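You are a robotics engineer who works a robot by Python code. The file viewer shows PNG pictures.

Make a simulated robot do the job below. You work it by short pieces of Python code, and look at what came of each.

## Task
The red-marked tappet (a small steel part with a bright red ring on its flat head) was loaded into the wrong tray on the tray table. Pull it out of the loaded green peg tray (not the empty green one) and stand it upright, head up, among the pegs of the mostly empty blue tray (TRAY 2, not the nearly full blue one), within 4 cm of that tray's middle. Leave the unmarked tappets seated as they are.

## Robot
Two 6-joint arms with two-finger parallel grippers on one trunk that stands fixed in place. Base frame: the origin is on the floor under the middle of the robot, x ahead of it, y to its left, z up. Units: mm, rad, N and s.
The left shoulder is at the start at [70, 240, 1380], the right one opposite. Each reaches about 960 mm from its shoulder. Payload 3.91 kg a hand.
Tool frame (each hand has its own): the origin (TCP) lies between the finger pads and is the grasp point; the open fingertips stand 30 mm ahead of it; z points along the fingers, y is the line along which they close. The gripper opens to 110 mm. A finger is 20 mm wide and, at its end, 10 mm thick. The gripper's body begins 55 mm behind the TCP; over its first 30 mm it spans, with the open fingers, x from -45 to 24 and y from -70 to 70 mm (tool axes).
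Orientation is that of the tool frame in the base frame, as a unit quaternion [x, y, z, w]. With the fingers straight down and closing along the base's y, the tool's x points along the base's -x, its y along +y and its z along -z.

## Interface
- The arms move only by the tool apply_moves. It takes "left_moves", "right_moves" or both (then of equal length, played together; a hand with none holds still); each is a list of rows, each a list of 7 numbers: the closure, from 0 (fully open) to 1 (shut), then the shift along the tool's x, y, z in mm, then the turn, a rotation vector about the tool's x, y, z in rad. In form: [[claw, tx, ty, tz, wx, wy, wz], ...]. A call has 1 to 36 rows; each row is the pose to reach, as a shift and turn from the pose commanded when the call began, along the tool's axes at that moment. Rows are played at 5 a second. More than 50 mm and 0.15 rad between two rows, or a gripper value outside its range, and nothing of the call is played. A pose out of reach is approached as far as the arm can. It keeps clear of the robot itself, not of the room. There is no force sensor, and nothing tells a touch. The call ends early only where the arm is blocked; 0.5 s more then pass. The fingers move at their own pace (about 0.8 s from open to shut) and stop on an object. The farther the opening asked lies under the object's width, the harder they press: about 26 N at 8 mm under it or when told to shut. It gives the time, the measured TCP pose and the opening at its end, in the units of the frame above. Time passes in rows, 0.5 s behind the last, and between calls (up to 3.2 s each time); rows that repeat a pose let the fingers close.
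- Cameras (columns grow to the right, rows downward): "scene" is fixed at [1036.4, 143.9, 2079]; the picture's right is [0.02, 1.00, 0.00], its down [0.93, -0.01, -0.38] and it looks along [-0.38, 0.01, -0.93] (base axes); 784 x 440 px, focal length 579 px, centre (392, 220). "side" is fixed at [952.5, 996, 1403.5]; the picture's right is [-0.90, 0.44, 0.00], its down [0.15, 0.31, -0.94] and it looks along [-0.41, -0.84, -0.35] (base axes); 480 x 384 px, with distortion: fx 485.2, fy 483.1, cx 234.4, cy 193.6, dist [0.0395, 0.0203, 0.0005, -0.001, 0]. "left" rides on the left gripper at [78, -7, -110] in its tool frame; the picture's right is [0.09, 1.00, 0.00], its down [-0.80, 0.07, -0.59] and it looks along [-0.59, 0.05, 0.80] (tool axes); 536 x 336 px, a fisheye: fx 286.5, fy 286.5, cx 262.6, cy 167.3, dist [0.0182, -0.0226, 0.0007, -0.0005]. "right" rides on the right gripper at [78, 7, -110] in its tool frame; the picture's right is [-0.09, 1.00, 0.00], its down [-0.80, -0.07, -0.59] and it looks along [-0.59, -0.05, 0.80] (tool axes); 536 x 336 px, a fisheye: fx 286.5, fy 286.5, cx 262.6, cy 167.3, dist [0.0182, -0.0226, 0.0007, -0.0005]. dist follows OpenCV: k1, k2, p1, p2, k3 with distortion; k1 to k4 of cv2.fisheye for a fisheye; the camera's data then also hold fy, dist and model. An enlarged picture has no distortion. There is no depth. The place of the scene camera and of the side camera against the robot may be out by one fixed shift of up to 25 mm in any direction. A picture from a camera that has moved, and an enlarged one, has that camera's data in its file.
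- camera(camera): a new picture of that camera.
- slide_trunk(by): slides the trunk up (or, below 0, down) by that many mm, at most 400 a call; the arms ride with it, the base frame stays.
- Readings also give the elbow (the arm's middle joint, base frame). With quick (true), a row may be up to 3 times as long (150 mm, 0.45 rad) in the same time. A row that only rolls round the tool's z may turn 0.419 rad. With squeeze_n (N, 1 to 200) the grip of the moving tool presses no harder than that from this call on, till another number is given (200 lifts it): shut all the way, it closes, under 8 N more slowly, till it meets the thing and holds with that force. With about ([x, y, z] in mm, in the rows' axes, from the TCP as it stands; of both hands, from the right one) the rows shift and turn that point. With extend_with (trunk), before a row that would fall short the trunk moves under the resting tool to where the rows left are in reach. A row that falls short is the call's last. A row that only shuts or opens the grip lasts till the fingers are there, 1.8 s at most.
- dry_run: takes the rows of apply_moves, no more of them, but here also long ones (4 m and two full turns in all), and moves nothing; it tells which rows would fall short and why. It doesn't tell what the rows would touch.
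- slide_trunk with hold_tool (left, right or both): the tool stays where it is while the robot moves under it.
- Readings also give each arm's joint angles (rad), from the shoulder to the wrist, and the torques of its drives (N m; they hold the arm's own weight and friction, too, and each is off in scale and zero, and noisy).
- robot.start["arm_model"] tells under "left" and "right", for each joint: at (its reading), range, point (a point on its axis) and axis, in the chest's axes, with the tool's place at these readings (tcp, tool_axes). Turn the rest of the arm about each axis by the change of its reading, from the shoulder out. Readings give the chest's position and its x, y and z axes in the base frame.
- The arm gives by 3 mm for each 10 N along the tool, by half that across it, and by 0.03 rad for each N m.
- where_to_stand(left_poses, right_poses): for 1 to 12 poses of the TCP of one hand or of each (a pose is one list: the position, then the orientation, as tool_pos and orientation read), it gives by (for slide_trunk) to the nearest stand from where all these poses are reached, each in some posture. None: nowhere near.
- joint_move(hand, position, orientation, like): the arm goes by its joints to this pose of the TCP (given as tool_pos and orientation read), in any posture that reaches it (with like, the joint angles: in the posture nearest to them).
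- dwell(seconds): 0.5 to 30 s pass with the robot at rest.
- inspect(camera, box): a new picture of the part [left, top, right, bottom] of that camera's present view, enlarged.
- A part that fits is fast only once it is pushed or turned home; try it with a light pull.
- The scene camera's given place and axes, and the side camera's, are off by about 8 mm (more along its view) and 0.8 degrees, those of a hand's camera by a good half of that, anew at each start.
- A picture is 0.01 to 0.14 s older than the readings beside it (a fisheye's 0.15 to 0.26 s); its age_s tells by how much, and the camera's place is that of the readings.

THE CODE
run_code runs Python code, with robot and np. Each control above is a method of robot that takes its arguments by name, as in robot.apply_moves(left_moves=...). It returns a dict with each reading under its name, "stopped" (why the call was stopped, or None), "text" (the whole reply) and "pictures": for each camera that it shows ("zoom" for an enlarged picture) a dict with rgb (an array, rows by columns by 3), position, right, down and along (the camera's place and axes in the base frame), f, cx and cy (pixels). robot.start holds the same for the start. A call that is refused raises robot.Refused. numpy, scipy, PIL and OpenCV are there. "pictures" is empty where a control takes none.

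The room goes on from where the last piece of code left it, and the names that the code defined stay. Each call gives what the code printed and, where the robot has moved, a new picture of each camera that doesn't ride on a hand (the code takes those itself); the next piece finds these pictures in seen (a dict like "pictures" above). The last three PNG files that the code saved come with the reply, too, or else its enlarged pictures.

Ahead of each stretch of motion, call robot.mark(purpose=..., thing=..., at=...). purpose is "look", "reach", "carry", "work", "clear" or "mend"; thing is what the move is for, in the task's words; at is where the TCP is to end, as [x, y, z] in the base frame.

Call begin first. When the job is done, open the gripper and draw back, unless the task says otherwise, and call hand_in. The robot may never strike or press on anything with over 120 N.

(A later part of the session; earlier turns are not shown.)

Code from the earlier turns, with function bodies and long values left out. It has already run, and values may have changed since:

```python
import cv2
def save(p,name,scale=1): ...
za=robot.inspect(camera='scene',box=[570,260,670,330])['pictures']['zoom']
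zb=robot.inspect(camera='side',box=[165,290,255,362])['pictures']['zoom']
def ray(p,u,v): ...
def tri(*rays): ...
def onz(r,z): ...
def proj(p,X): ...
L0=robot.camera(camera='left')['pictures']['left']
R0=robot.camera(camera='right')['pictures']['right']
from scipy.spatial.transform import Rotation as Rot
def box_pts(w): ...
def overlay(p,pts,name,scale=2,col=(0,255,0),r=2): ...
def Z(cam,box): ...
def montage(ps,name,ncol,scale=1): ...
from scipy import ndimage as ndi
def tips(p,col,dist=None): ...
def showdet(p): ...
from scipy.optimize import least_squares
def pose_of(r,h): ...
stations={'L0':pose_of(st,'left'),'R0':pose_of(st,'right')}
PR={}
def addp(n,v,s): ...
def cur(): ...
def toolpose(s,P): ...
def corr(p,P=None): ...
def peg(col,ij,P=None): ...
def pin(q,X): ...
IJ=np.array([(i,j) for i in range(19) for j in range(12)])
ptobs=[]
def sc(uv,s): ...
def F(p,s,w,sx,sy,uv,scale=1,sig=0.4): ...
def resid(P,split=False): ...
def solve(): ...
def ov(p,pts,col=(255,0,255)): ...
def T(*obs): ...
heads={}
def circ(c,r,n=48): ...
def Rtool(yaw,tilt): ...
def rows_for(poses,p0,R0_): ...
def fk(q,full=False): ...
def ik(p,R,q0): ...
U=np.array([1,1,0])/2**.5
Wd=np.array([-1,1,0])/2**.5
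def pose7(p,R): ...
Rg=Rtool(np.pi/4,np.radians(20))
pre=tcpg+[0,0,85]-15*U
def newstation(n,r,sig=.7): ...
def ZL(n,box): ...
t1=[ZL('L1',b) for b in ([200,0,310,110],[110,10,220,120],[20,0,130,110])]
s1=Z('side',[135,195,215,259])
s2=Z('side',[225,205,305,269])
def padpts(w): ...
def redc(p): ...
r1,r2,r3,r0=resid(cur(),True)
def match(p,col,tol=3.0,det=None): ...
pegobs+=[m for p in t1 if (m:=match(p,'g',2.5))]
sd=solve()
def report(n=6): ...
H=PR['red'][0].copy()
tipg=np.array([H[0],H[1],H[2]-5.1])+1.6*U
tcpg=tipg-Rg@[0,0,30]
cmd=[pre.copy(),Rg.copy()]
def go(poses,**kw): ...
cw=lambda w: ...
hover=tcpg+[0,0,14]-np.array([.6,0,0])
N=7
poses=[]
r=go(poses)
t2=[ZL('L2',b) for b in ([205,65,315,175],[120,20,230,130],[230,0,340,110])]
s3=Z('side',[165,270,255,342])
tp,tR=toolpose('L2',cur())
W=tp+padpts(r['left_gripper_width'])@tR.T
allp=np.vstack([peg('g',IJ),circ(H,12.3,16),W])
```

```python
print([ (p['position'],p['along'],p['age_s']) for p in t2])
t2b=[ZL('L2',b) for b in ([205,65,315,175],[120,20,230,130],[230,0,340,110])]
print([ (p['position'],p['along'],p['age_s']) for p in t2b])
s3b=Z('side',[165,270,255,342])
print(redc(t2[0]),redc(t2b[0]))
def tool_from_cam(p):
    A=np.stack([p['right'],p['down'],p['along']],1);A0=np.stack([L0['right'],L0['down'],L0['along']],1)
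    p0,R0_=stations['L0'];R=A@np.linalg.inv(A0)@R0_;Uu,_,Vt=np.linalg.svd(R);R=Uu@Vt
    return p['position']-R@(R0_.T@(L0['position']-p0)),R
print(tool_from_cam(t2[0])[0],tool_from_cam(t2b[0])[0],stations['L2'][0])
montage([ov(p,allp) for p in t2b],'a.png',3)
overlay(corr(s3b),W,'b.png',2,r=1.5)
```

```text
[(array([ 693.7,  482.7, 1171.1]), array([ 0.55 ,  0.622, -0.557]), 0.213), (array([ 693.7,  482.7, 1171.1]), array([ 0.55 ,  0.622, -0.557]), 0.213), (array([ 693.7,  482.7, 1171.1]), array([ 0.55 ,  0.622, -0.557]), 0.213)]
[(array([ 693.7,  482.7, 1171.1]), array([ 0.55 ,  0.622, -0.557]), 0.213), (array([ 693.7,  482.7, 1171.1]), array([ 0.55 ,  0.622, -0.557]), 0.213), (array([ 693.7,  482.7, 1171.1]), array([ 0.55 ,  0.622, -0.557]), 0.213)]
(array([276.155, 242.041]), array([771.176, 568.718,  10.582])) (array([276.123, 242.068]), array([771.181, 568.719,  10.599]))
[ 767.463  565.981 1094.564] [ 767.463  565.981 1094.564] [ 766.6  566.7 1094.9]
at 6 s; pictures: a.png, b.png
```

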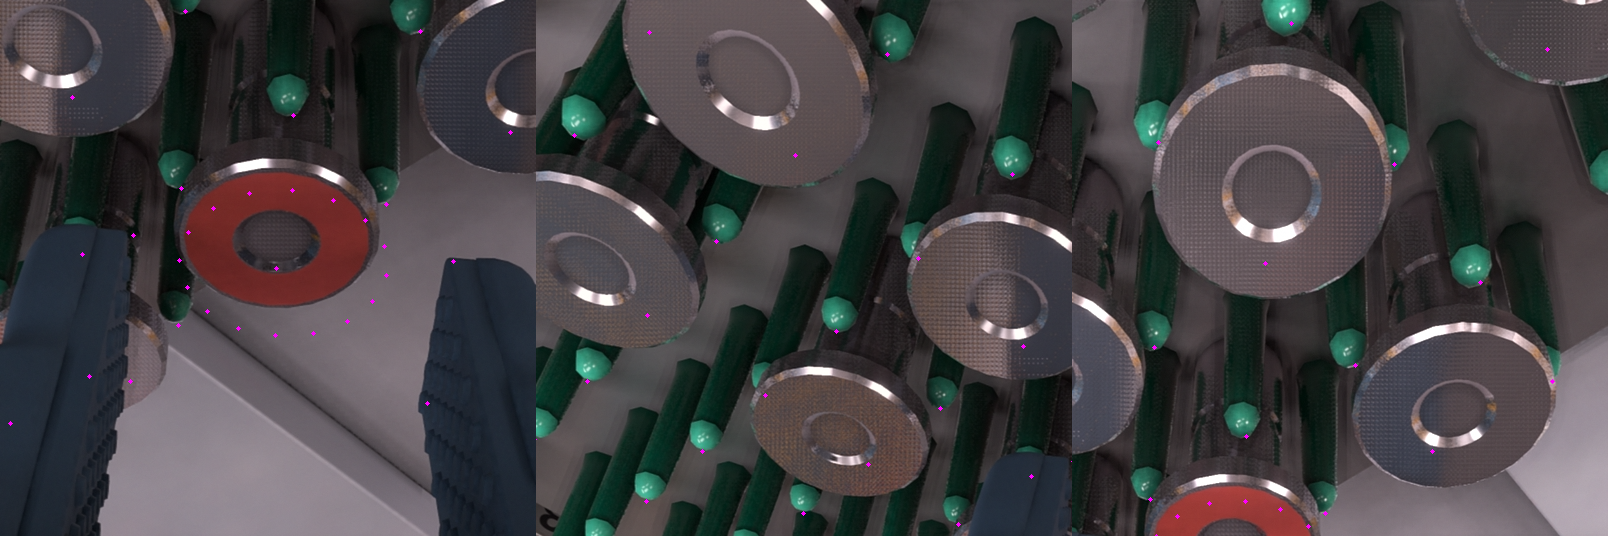

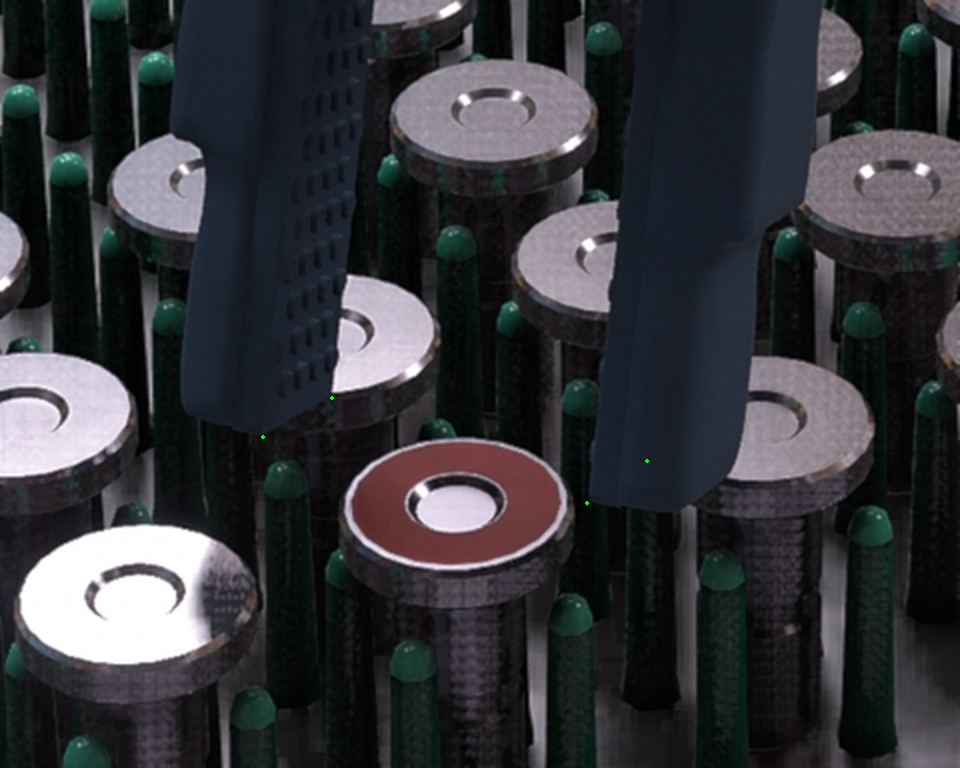

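```python
r=robot.dwell(seconds=0.5);print(r['t'],r['left_tool_pos'],r['left_orientation'],r['left_gripper_width'])
newstation('L2',r)
# fixed mount of each hand camera in its tool frame
def mount(p,s):
    p0,R0_=stations[s];A=np.stack([p['right'],p['down'],p['along']],1);Uu,_,Vt=np.linalg.svd(A)
    return R0_.T@(p['position']-p0),R0_.T@Uu@Vt
MT={'left':mount(L0,'L0'),'right':mount(R0,'R0')};print(MT['left'])
def corr(p,P=None):
    P=P or cur();c=p['cam'];q=dict(p)
    if c in('scene','side'):
        A=np.stack([p['right'],p['down'],p['along']],1);Uu,_,Vt=np.linalg.svd(A);A=Uu@Vt
        pos=p['position']+P['shift']+P[c][:3];A=Rot.from_rotvec(P[c][3:]).as_matrix()@A
    else:
        p1,R1=toolpose(p['st'],P)
        pos=p1+R1@(MT[c][0]+P[c][:3]);A=R1@Rot.from_rotvec(P[c][3:]).as_matrix()@MT[c][1]
    q.update(position=pos,right=A[:,0],down=A[:,1],along=A[:,2]);return q
sd=solve()
t2=[ZL('L2',b) for b in ([205,65,315,175],[120,20,230,130],[230,0,340,110])]
s3=Z('side',[165,270,255,342])
H=PR['red'][0].copy();print(H,redc(t2[0]),tool_from_cam(t2[0])[0])
tp,tR=toolpose('L2',cur());W=tp+padpts(r['left_gripper_width'])@tR.T
allp=np.vstack([peg('g',IJ),circ(H,12.3,16),W])
montage([ov(p,allp) for p in t2],'a.png',3)
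overlay(corr(s3),W,'b.png',2,r=1.5)
```

```text
6.4 [766.6, 566.6, 1094.7] [-0.376, 0.911, 0.066, 0.158] 34.8
(array([  78.519,   -6.681, -109.657]), array([[ 0.088, -0.802, -0.591],
       [ 0.996,  0.072,  0.05 ],
       [ 0.002, -0.594,  0.805]]))
[ 773.117  572.399 1059.397] (array([274.449, 256.538]), array([772.319, 570.918,  10.792])) [ 767.512  565.872 1094.401]
at 6 s; pictures: scene, side, a.png, b.png
```

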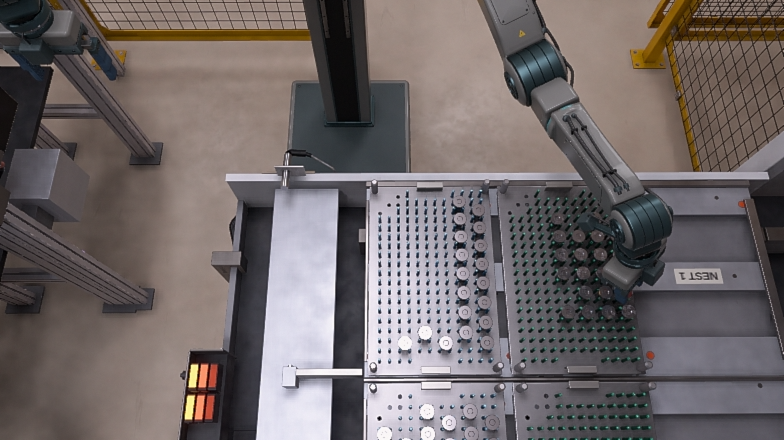

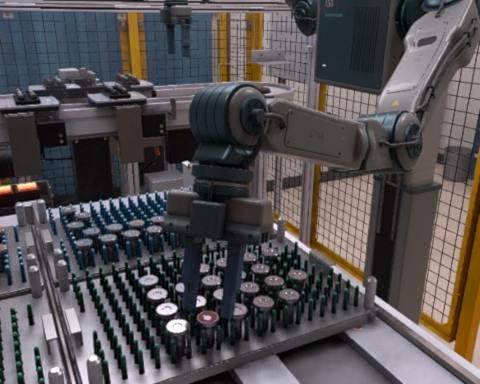

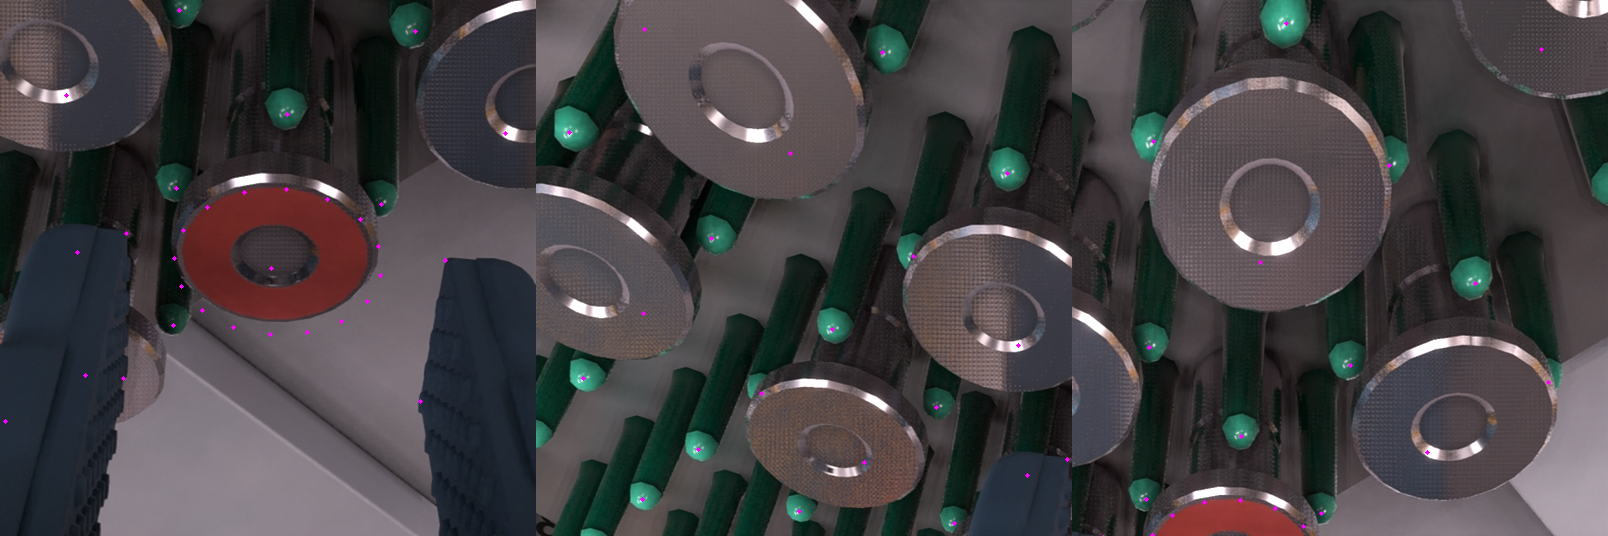

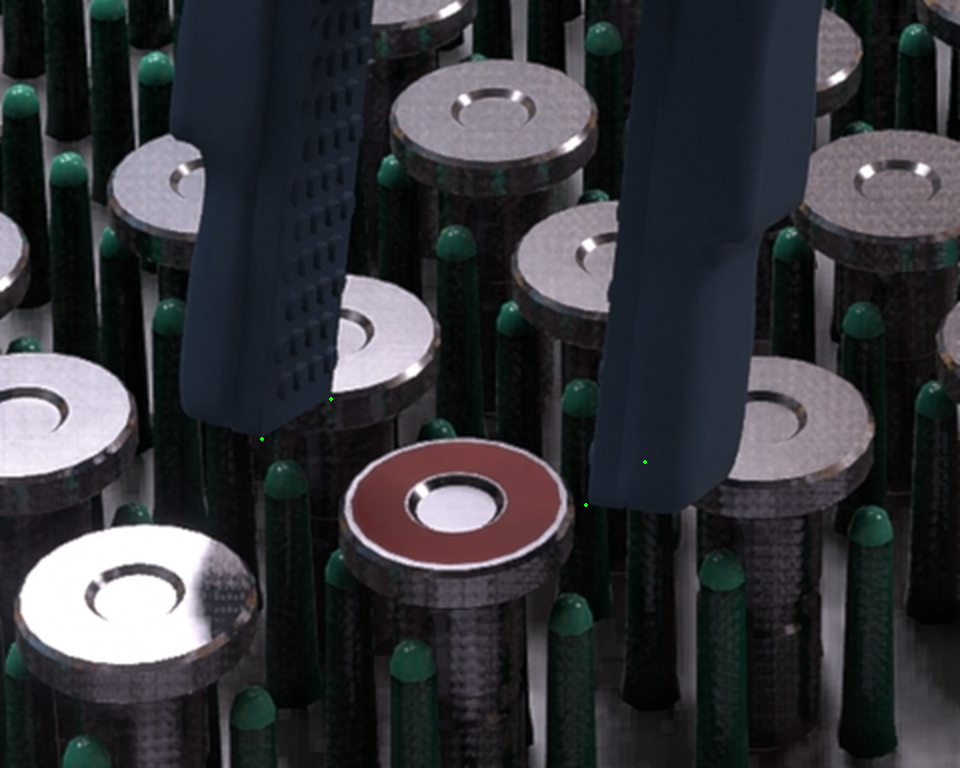

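```python
def balls(p,col='g'):
    det=tips(p,col)
    q=corr(p);out=[]
    uv,d=pin(q,peg(col,IJ))
    for u,v,A in det:
        e=np.where(d>60,np.hypot(uv[:,0]-u,uv[:,1]-v)*d/q['f'],1e9);k=e.argmin()
        X=peg(col,IJ[k])[0]-q['position'];ca=d[k]/np.linalg.norm(X)
        Aexp=np.pi*(2.25*q['f']/d[k])**2/ca
        if A>0.6*Aexp: out.append((u,v,100))
    return np.array(out).reshape(-1,3)
pegobs+=[m for p in t2 if (m:=match(p,'g',2.0,balls(p)))]
F(t2[0],'L2',34.8,1,-1,(126,231),1,.3);F(t2[0],'L2',34.8,1,1,(446,258),1,.3)
F(s3,'L2',34.8,-1,-1,(262,435),2,.3);F(s3,'L2',34.8,1,-1,(332,395),2,.3);F(s3,'L2',34.8,-1,1,(588,501),2,.3)
for p in (t2[0],s3): ptobs.append((p,'red',redc(p)[0],.15))
sd=solve();report()
H=PR['red'][0].copy();tp,tR=toolpose('L2',cur())
def uwz(X): X=np.atleast_2d(X)-H;return np.stack([X@U,X@Wd,X[:,2]],1)
print('tip centre',uwz(tp+tR@[0,0,30]));print(uwz(tp+box_pts(34.8)@tR.T))
for nm,a,b in [('+x',(671,489),(135,381)),('-x',(615,120),(760,203)),('-y',(456,301),(328,120))]:
    heads[nm],e=T((za,a,1.5),(zb,b,2));print(nm,uwz(heads[nm]))
print('cell',uwz(peg('g',[[11.5,10.5]])))
print('rot err',Rot.from_matrix(tR@Rg.T).as_rotvec())
```

```text
shift [ 0.691  3.845 -8.796] [4.759 4.824 6.464]
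scene [ 0.357 -1.319  9.056  0.001 -0.008  0.011] [4.77  4.844 6.446 0.001 0.001 0.001]
side [ -0.207   2.169 -12.788   0.001   0.002  -0.002] [4.756 4.83  6.45  0.001 0.001 0.001]
left [-4.026  0.365  2.953 -0.001 -0.001 -0.001] [0.351 0.347 0.498 0.002 0.002 0.001]
right [ 4.44  -3.792 -0.187  0.001  0.002  0.004] [1.009 1.226 0.862 0.006 0.007 0.004]
L0 [-0.199  0.297  0.339 -0.003  0.    -0.   ] [0.473 0.478 0.435 0.002 0.002 0.001]
R0 [ 0.098  0.048 -0.678 -0.     0.    -0.   ] [0.658 0.666 0.579 0.002 0.002 0.002]
b [727.899 225.145  -0.001] [0.401 0.476 0.001]
g [728.103 481.915  -0.   ] [0.41  0.45  0.001]
z [1047.642   17.973    0.201] [0.579 0.018 0.146]
pad [ 9.518  0.658 29.731] [0.098 0.097 0.392]
L1 [ 0.038 -0.83  -0.266  0.001  0.001  0.001] [0.44  0.493 0.429 0.002 0.002 0.001]
red [ 773.111  572.174 1059.113] [0.45  0.49  0.587]
L2 [ 0.059  0.372  0.627  0.     0.    -0.001] [0.443 0.482 0.443 0.002 0.002 0.002]
[('left', 28, 0.09), ('left', 10, 0.25), ('left', 24, 0.13), ('left', 27, 0.11), ('left', 7, 0.15), ('left', 2, 0.23)]
[[-0.402 -0.255  0.294  0.132 -0.007 -0.074 -0.093  0.112  0.02   0.018  0.024  0.333 -0.027 -0.309 -0.124  0.205  0.059 -0.03   0.206 -0.11  -0.104 -0.042
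  -0.062  0.132  0.019 -0.054]
 [ 0.057  0.178 -0.044  0.02  -0.101 -0.016  0.001  0.07  -0.024 -0.094  0.053 -0.012  0.196 -0.164  0.049 -0.124 -0.176 -0.06   0.36   0.458  0.072  0.136
   0.081 -0.045 -0.01  -0.029]] [[-0.013  0.055 -0.122  0.059 -0.026]
 [-0.037  0.012 -0.046  0.083  0.029]]
tip centre [[1.878 0.899 7.972]]
[[ 11.242 -16.534  11.318]
 [ 11.213 -26.534  11.302]
 [ -7.586 -16.469   4.572]
 [ -7.615 -26.469   4.556]
 [ 11.342  18.266  11.372]
 [ 11.371  28.266  11.388]
 [ -7.486  18.331   4.626]
 [ -7.457  28.331   4.642]]
+x [[ 25.5   -25.652  -0.362]]
-x [[-25.339  25.464   0.102]]
-y [[-25.392 -25.309  -0.118]]
cell [[ -0.325  -0.242 -11.472]]
rot err [-0.002  0.005 -0.003]
at 6 s; pictures: none, as the robot has not moved
```

```python
d=-0.3*U-0.9*Wd+np.array([0,0,-12.9]);c0=cmd[0].copy()
poses=[(cw(35),c0+np.array([d[0],d[1],d[2]*s]),Rg) for s in (0.3,0.7,0.95,1.0)]
r=go(poses)
s4=Z('side',[165,280,255,352]);newstation('L3',r)
t3=ZL('L3',[205,75,315,185])
tp,tR=toolpose('L3',cur());W=tp+padpts(r['left_gripper_width'])@tR.T
print(uwz(tp+PR['L2'][0][:3]+tR@[0,0,30]))
overlay(corr(s4),W,'b.png',2,r=1.5);save(t3,'c.png',2)
```

```text
stopped None t 7.5 cmd [ 766.972  565.441 1083.618] pos [768.1, 565.6, 1082.2] [-0.376, 0.911, 0.066, 0.158] w 34.8 
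 q [0.951, 0.44, 0.0, 0.876, 0.098, -1.555, 0.471] tau [23.3, 6.12, 4.49, 11.42, -0.14, 0.11, 0.17]
[[ 2.232 -0.867 -4.528]]
at 8 s; pictures: scene, side, b.png, c.png
```

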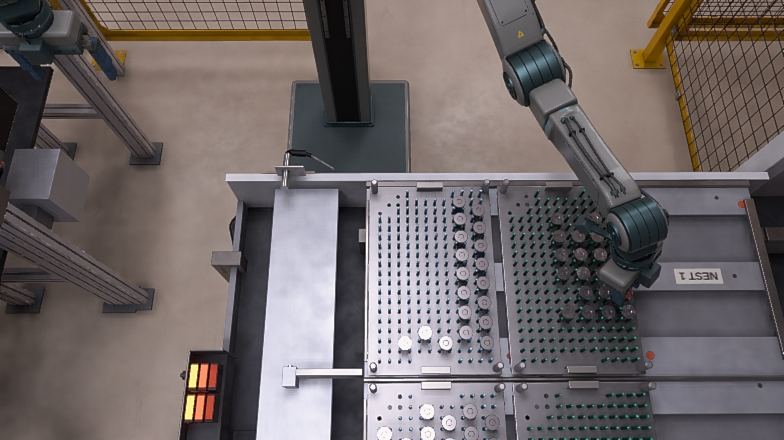

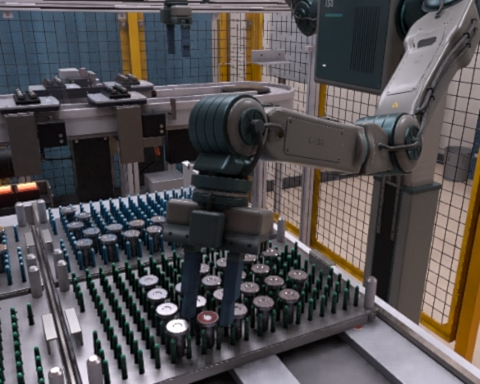

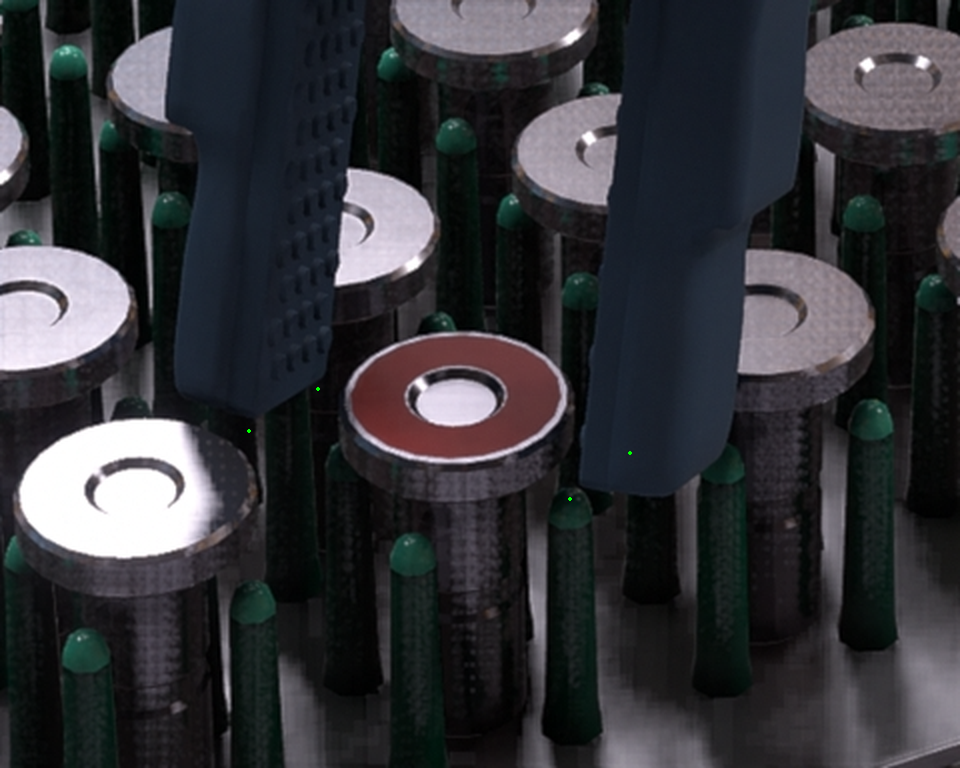

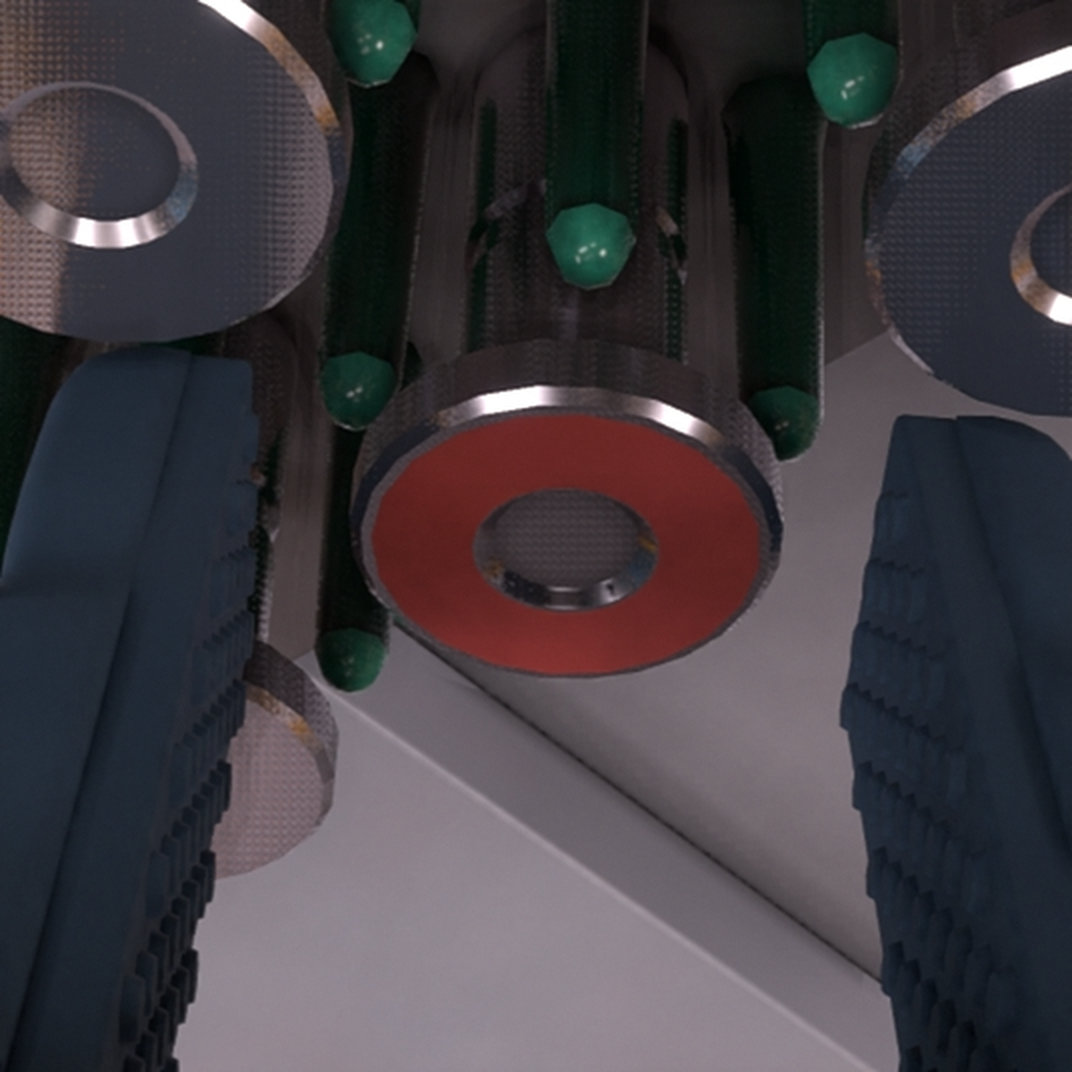

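```python
F(s4,'L3',34.8,-1,-1,(255,418),2,.3);F(s4,'L3',34.8,1,-1,(326,376),2,.3);F(s4,'L3',34.8,-1,1,(578,485),2,.3)
ptobs.append((t3,'red',redc(t3)[0],.3))
sd=solve();H=PR['red'][0].copy();tp,tR=toolpose('L3',cur());print(PR['L3'][0],H)
print('tip centre',uwz(tp+tR@[0,0,30]));print(uwz(tp+box_pts(34.8)@tR.T));print('head in tool',tR.T@(H-tp))
```

```text
[-0.327  0.565  1.598  0.     0.    -0.   ] [ 773.256  571.972 1058.708]
tip centre [[ 2.139 -0.206 -3.151]]
[[ 11.513 -17.633   0.195]
 [ 11.489 -27.633   0.178]
 [ -7.314 -17.579  -6.554]
 [ -7.338 -27.578  -6.57 ]
 [ 11.593  17.167   0.252]
 [ 11.616  27.167   0.268]
 [ -7.234  17.221  -6.496]
 [ -7.211  27.221  -6.48 ]]
head in tool [ 0.951  0.206 26.312]
at 8 s; pictures: none, as the robot has not moved
```

```python
c0=cmd[0]+np.array([0,0,-1.7])-0.4*U
r=go([(cw(35),c0,Rg),(1.0,c0,Rg)])
s5=Z('side',[165,280,255,352]);newstation('L4',r)
t4=ZL('L4',[205,75,315,185])
save(s5,'b.png',2);save(t4,'c.png',2)
```

```text
stopped None t 8.3 cmd [ 766.689  565.158 1081.918] pos [767.0, 564.2, 1083.9] [-0.376, 0.91, 0.067, 0.161] w 23.8 
 q [0.944, 0.44, 0.0, 0.883, 0.101, -1.552, 0.475] tau [23.43, 7.24, 5.03, 12.19, -0.1, -0.14, 0.17]
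at 8 s; pictures: scene, side, b.png, c.png
```

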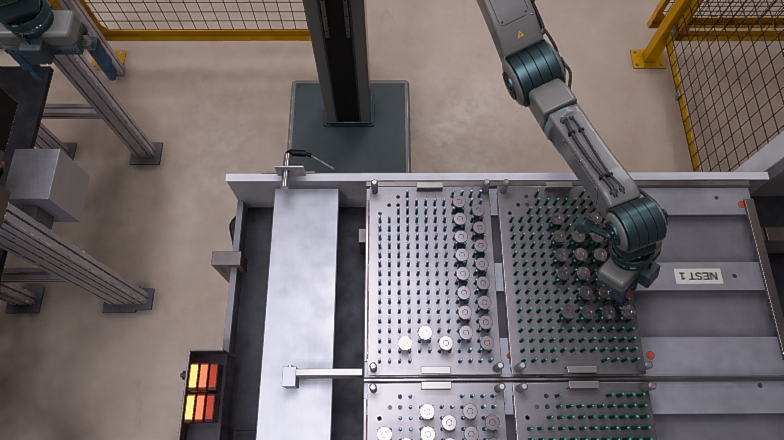

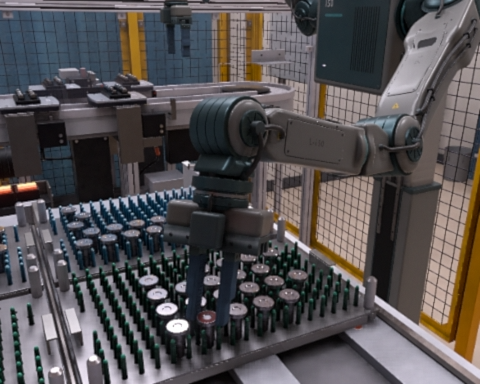

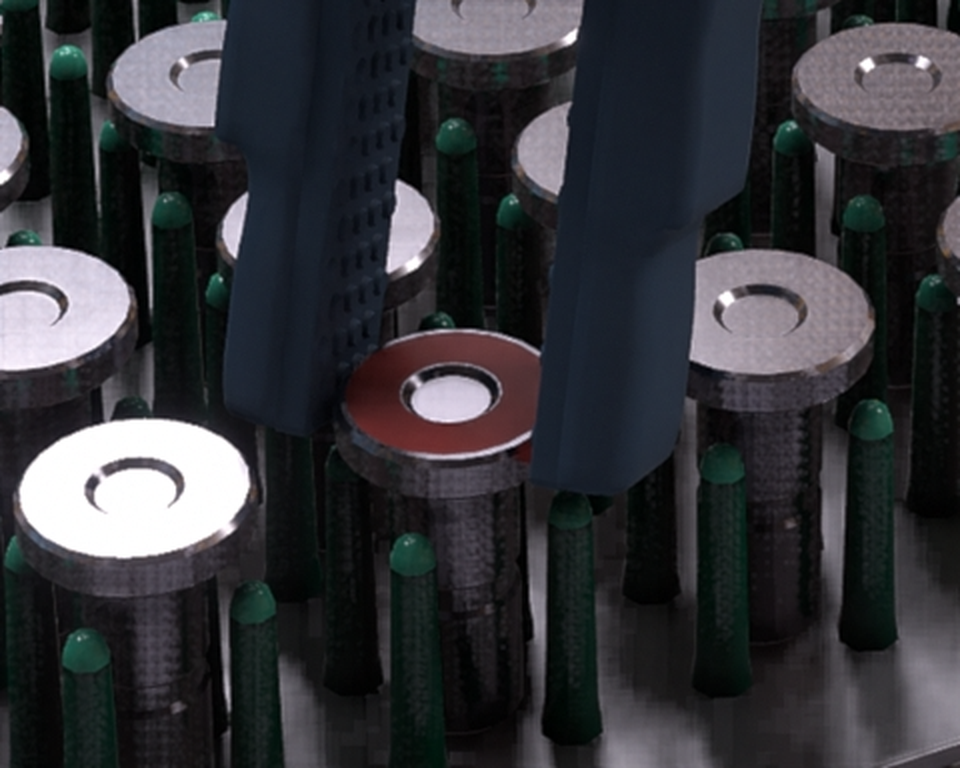

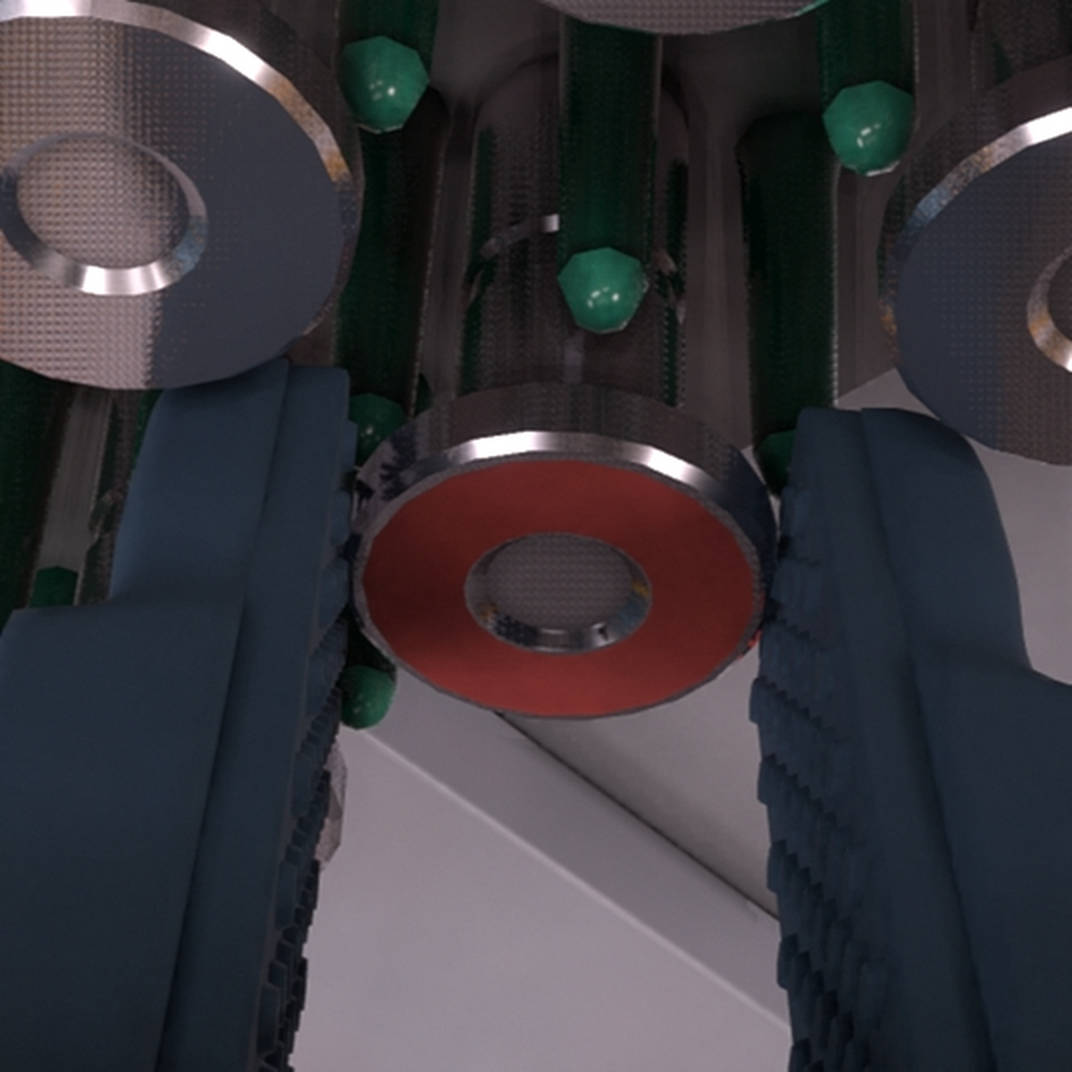

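```python
c0=cmd[0].copy();top=c0+[0,0,58]
robot.mark(purpose='work',thing='red-marked tappet',at=[float(x) for x in top])
r=go([(1.0,c0+[0,0,z],Rg) for z in (3,10,20,32,44,53,58)])
s6=Z('side',[160,245,260,345]);newstation('L5',r)
t5=ZL('L5',[205,65,315,175])
save(s6,'b.png',2);save(t5,'c.png',2)
```

```text
stopped None t 10.4 cmd [ 766.689  565.158 1139.918] pos [766.5, 563.3, 1139.9] [-0.376, 0.91, 0.065, 0.16] w 23.8 
 q [1.007, 0.45, 0.0, 0.934, 0.093, -1.663, 0.457] tau [24.01, 6.31, 4.67, 11.71, -0.25, 0.12, 0.14]
at 10 s; pictures: scene, side, b.png, c.png
```

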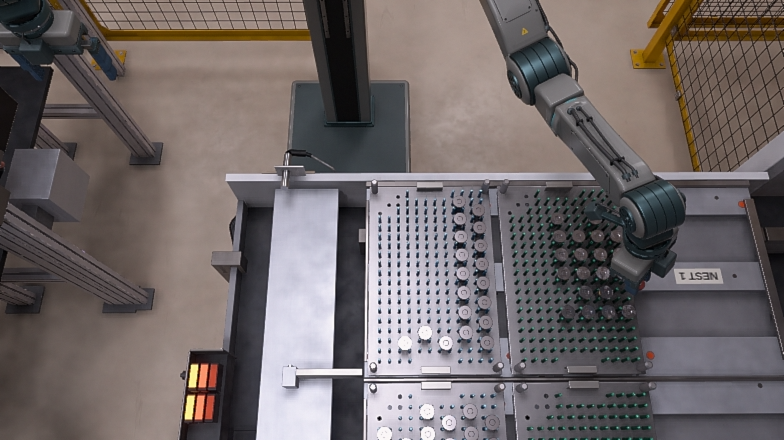

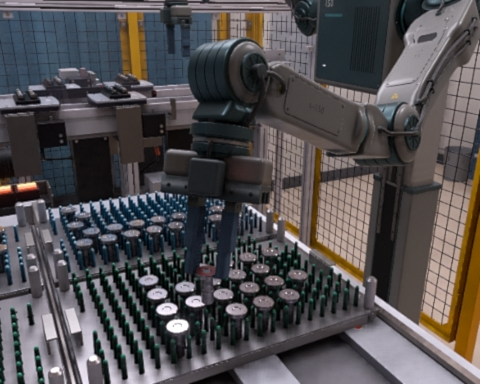

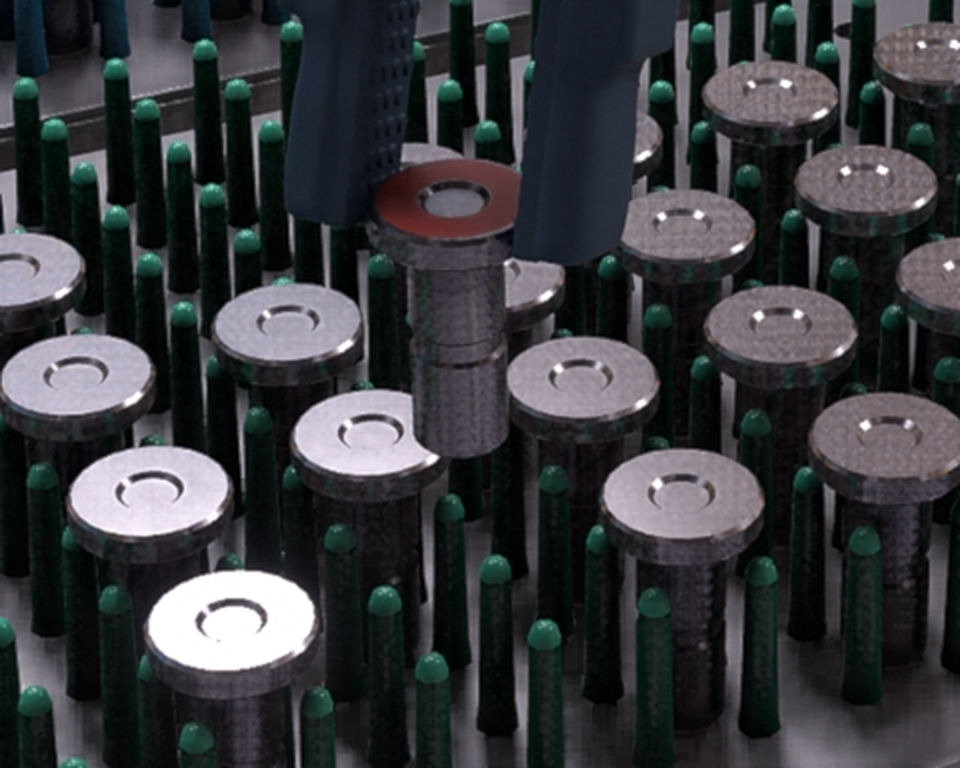

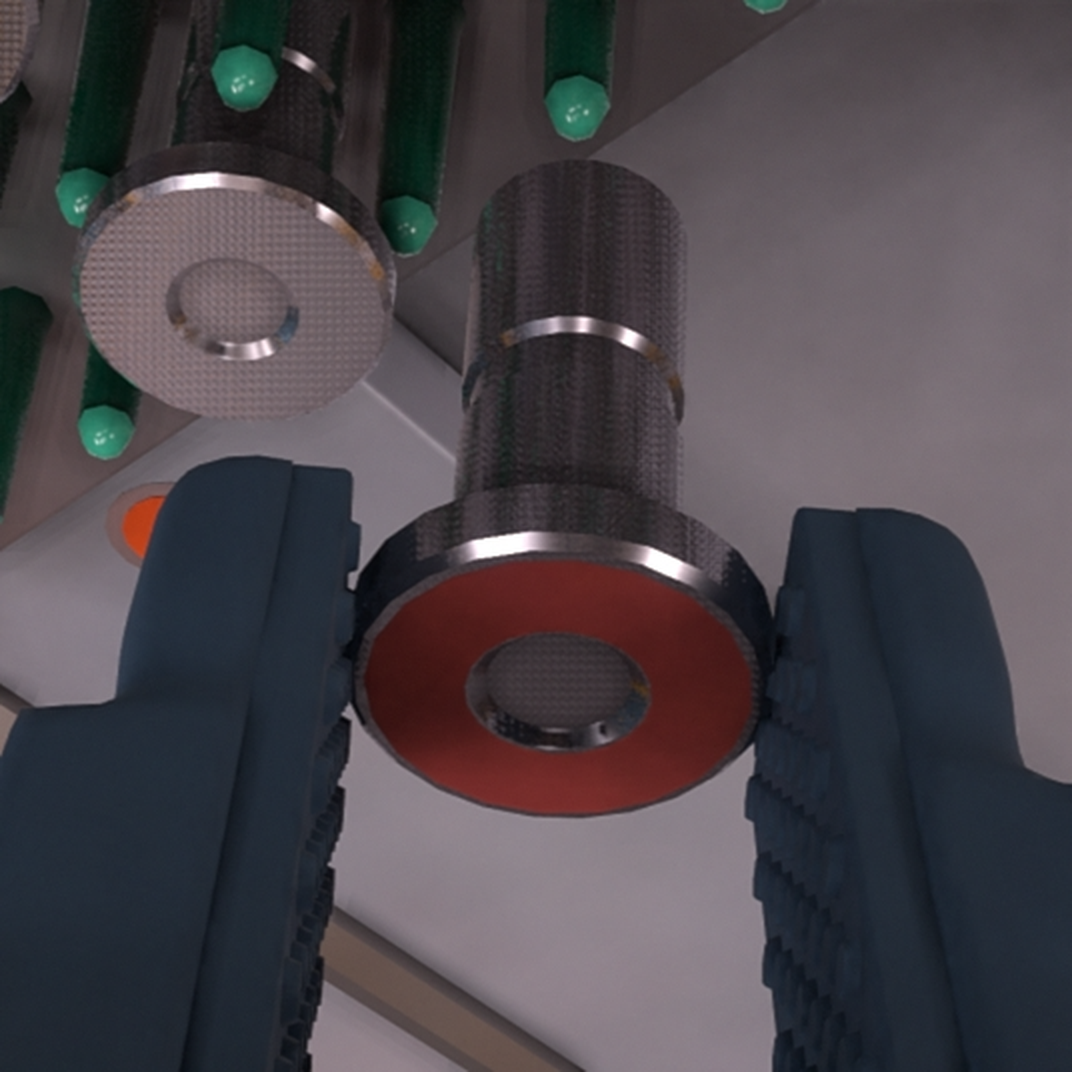

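```python
def redcontour(p):
    a=cv2.GaussianBlur(p['rgb'],(0,0),0.6).astype(int);m=(a[...,0]-a[...,1]>24)&(a[...,0]-a[...,2]>20)&(a[...,1]<0.62*a[...,0])
    lab,n=ndi.label(m);k=np.argmax(np.bincount(lab.ravel())[1:])+1;m=ndi.binary_fill_holes(lab==k)
    return max(cv2.findContours(m.astype(np.uint8),cv2.RETR_EXTERNAL,cv2.CHAIN_APPROX_NONE)[0],key=len)[:,0].astype(float)
def ringfit(p,x0,rad):
    q=corr(p);tp,tR=toolpose(p['st'],cur());c=redcontour(p)[::3]
    o=tR.T@(q['position']-tp);D=np.array([tR.T@ray(q,*uv)[1] for uv in c])
    def f(x):
        n=Rot.from_rotvec([x[3],x[4],0]).as_matrix()@(Rg.T@[0,0,1.]);X=o+D*(((x[:3]-o)@n)/(D@n))[:,None]
        return np.linalg.norm(X-x[:3],axis=1)-rad
    s=least_squares(f,[*x0,0,0],loss='soft_l1',f_scale=.1);return s.x
# ring radius from the seated view
q=corr(t2[0]);X=np.array([onz(ray(q,*uv),H[2]) for uv in redcontour(t2[0])]);rad=np.hypot(X[:,0]-H[0],X[:,1]-H[1]).mean();print('rad',rad)
print(ringfit(t2[0],[10,0,38],rad),'expected',toolpose('L2',cur())[1].T@(H-toolpose('L2',cur())[0]))
xh=ringfit(t5,[1,0,25],rad);print('held',xh,'  at grip',ringfit(t4,[1,0,25],rad))
def tappet_pts(c,n):
    e1=np.cross(n,[0.3,1,0.2]);e1/=np.linalg.norm(e1);e2=np.cross(n,e1);t=np.linspace(0,2*np.pi,40,endpoint=False)[:,None]
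    ring=lambda dz,r:c-n*dz+r*(np.cos(t)*e1+np.sin(t)*e2)
    return np.vstack([ring(0,rad),ring(4.6,12.2),ring(38.3,6.9)])
tp,tR=toolpose('L5',cur());hc=xh[:3];nt=Rg.T@[0,0,1.]
P_=tappet_pts(tp+tR@hc,tR@nt)
overlay(corr(t5),P_,'a.png',2,r=1.5);overlay(corr(s6),P_,'b.png',2,r=1.2)
C=peg('b',[[9.5,5.5]])[0];print('cell',C,'tray middle',PR['b'][0])
place=np.array([C[0],C[1],H[2]+0.2])-Rg@hc;print('place tcp',place)
over=place+[0,0,56];hov=place+[0,0,37]
print(robot.dry_run(left_moves=[[float(x) for x in w] for w in rows_for([(1,(cmd[0]+over)/2,Rg),(1,over,Rg),(1,hov,Rg),(1,place,Rg)],*cmd)])['text'])
```

```text
rad 11.028047725604557
[  5.134  -0.993  37.335  -0.932 -10.979] expected [ 4.446 -0.922 36.904]
held [-0.692  0.065 26.24  -0.063 -1.724]   at grip [-0.606  0.074 26.064 -0.063 -1.727]
cell [ 736.95   224.895 1047.494] tray middle [727.962 224.904  -0.001]
place tcp [ 730.19   218.043 1083.329]
every row is in reach
at 10 s; pictures: scene, side, a.png, b.png
```

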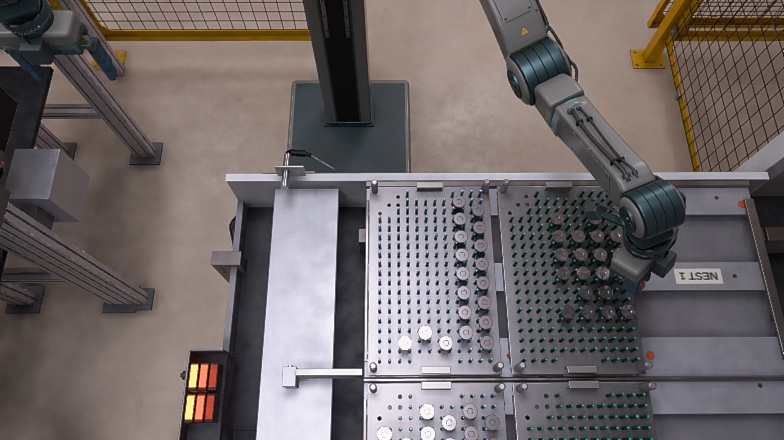

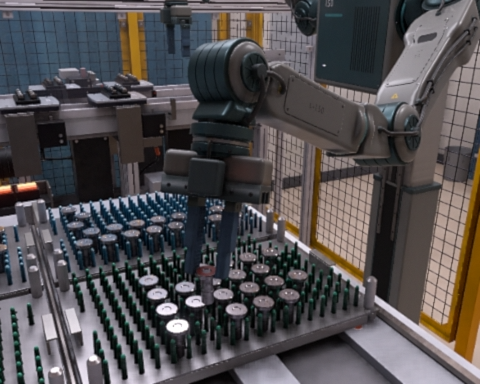

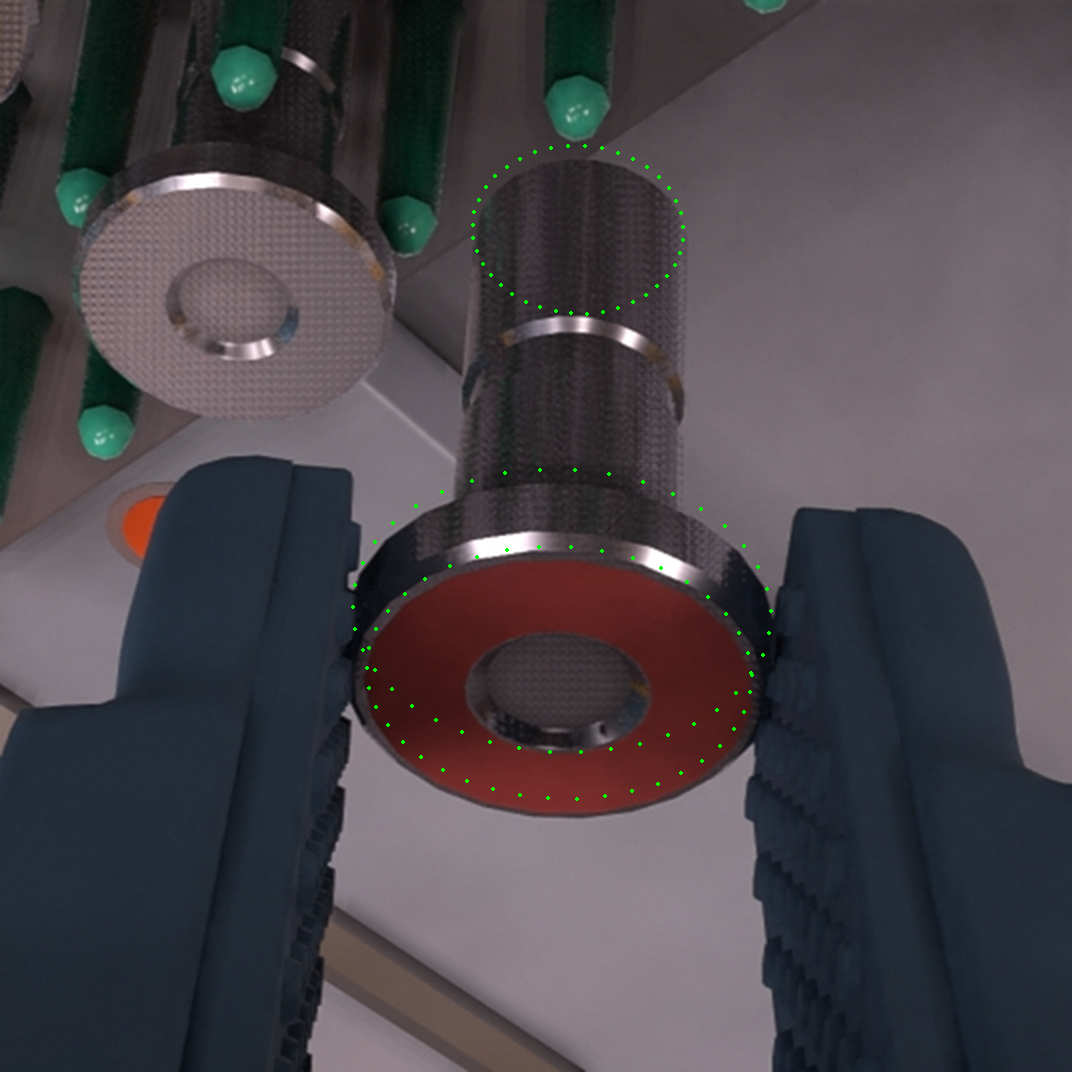

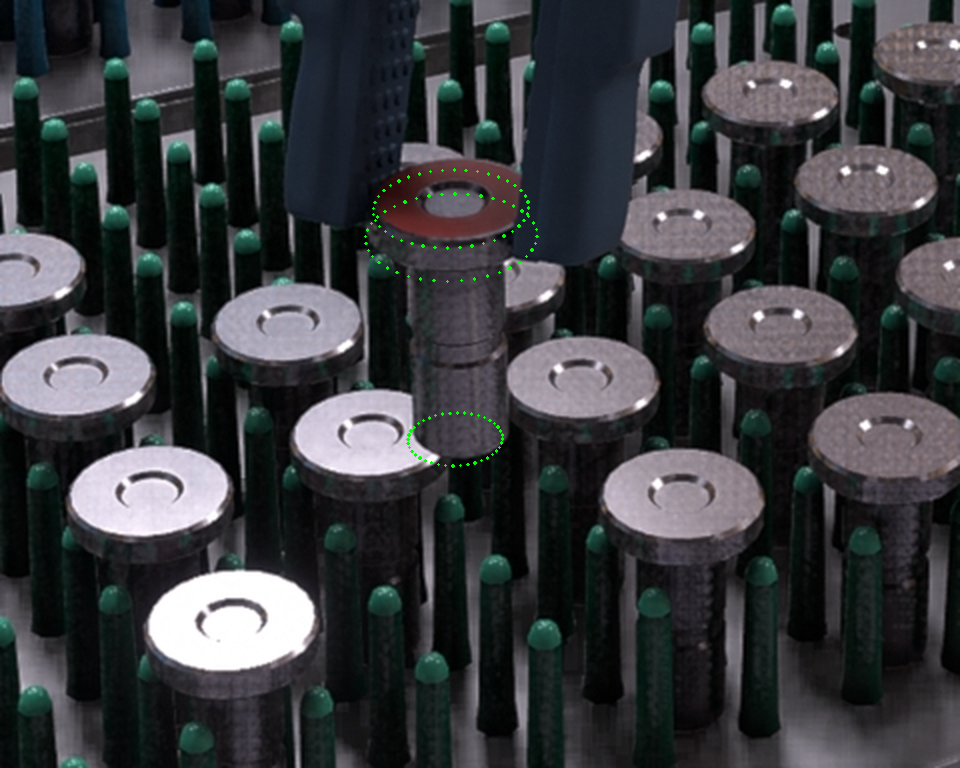

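```python
def ringfit3(p,x0,rad):
    q=corr(p);tp,tR=toolpose(p['st'],cur());c=redcontour(p)[::3]
    o=tR.T@(q['position']-tp);D=np.array([tR.T@ray(q,*uv)[1] for uv in c]);n=Rg.T@[0,0,1.]
    def f(x):
        X=o+D*(((x-o)@n)/(D@n))[:,None];return np.linalg.norm(X-x,axis=1)-rad
    s=least_squares(f,x0,loss='soft_l1',f_scale=.1);return s.x,s.fun.std()
hc,e=ringfit3(t5,[1,0,25],rad);print(hc,e,ringfit3(t2[0],[4,0,37],rad))
place=np.array([C[0],C[1],H[2]+0.2])-Rg@hc;hov=place+[0,0,38]
robot.mark(purpose='carry',thing='red-marked tappet',at=[float(x) for x in place])
c0=cmd[0].copy();N=15;poses=[]
for k in range(1,N+1):
    t=min(1,k/13);s=t*t*(3-2*t)
    tz=np.clip((k-10.5)/4,0,1);sz=tz*tz*(3-2*tz)
    poses.append((1.0,np.array([*(c0[:2]+(hov[:2]-c0[:2])*s),c0[2]+(hov[2]-c0[2])*sz]),Rg))
print(np.array([p[1] for p in poses]).round(1))
r=go(poses)
newstation('L6',r,1.0)
t6=[ZL('L6',b) for b in ([205,45,315,155],[120,20,230,130],[300,20,410,130],[210,0,320,110])]
s7=Z('side',[115,165,195,229]);s8=Z('scene',[385,240,485,310])
tp,tR=toolpose('L6',cur());P_=tappet_pts(tp+tR@hc,tR@nt)
allp=np.vstack([peg('b',IJ),P_])
montage([ov(p,allp) for p in t6],'a.png',2)
overlay(corr(s7),np.vstack([P_,peg('b',[[9,5],[9,6],[10,5],[10,6]])]),'b.png',2,r=1.2);save(s8,'c.png',1.5)
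```

```text
[-0.935  0.051 25.07 ] 0.0768715532658153 (array([ 4.69 , -0.986, 36.502]), np.float64(0.0645479555532611))
[[ 766.1  559.3 1139.9]
 [ 764.4  543.  1139.9]
 [ 761.8  518.3 1139.9]
 [ 758.5  486.8 1139.9]
 [ 754.7  450.7 1139.9]
 [ 750.6  411.6 1139.9]
 [ 746.4  371.7 1139.9]
 [ 742.3  332.7 1139.9]
 [ 738.5  296.5 1139.9]
 [ 735.2  265.1 1139.9]
 [ 732.6  240.3 1139.1]
 [ 730.9  224.  1133.7]
 [ 730.3  218.2 1126.4]
 [ 730.3  218.2 1121. ]
 [ 730.3  218.2 1120.1]]
stopped None t 14.4 cmd [ 730.302  218.175 1120.146] pos [730.2, 218.6, 1121.3] [-0.375, 0.911, 0.068, 0.16] w 0.0 
 q [0.799, -0.134, 0.0, 1.386, -0.384, -1.927, 0.686] tau [22.48, 0.49, 5.05, 10.74, 0.0, 0.04, 0.18]
at 14 s; pictures: scene, side, a.png, b.png, c.png
```

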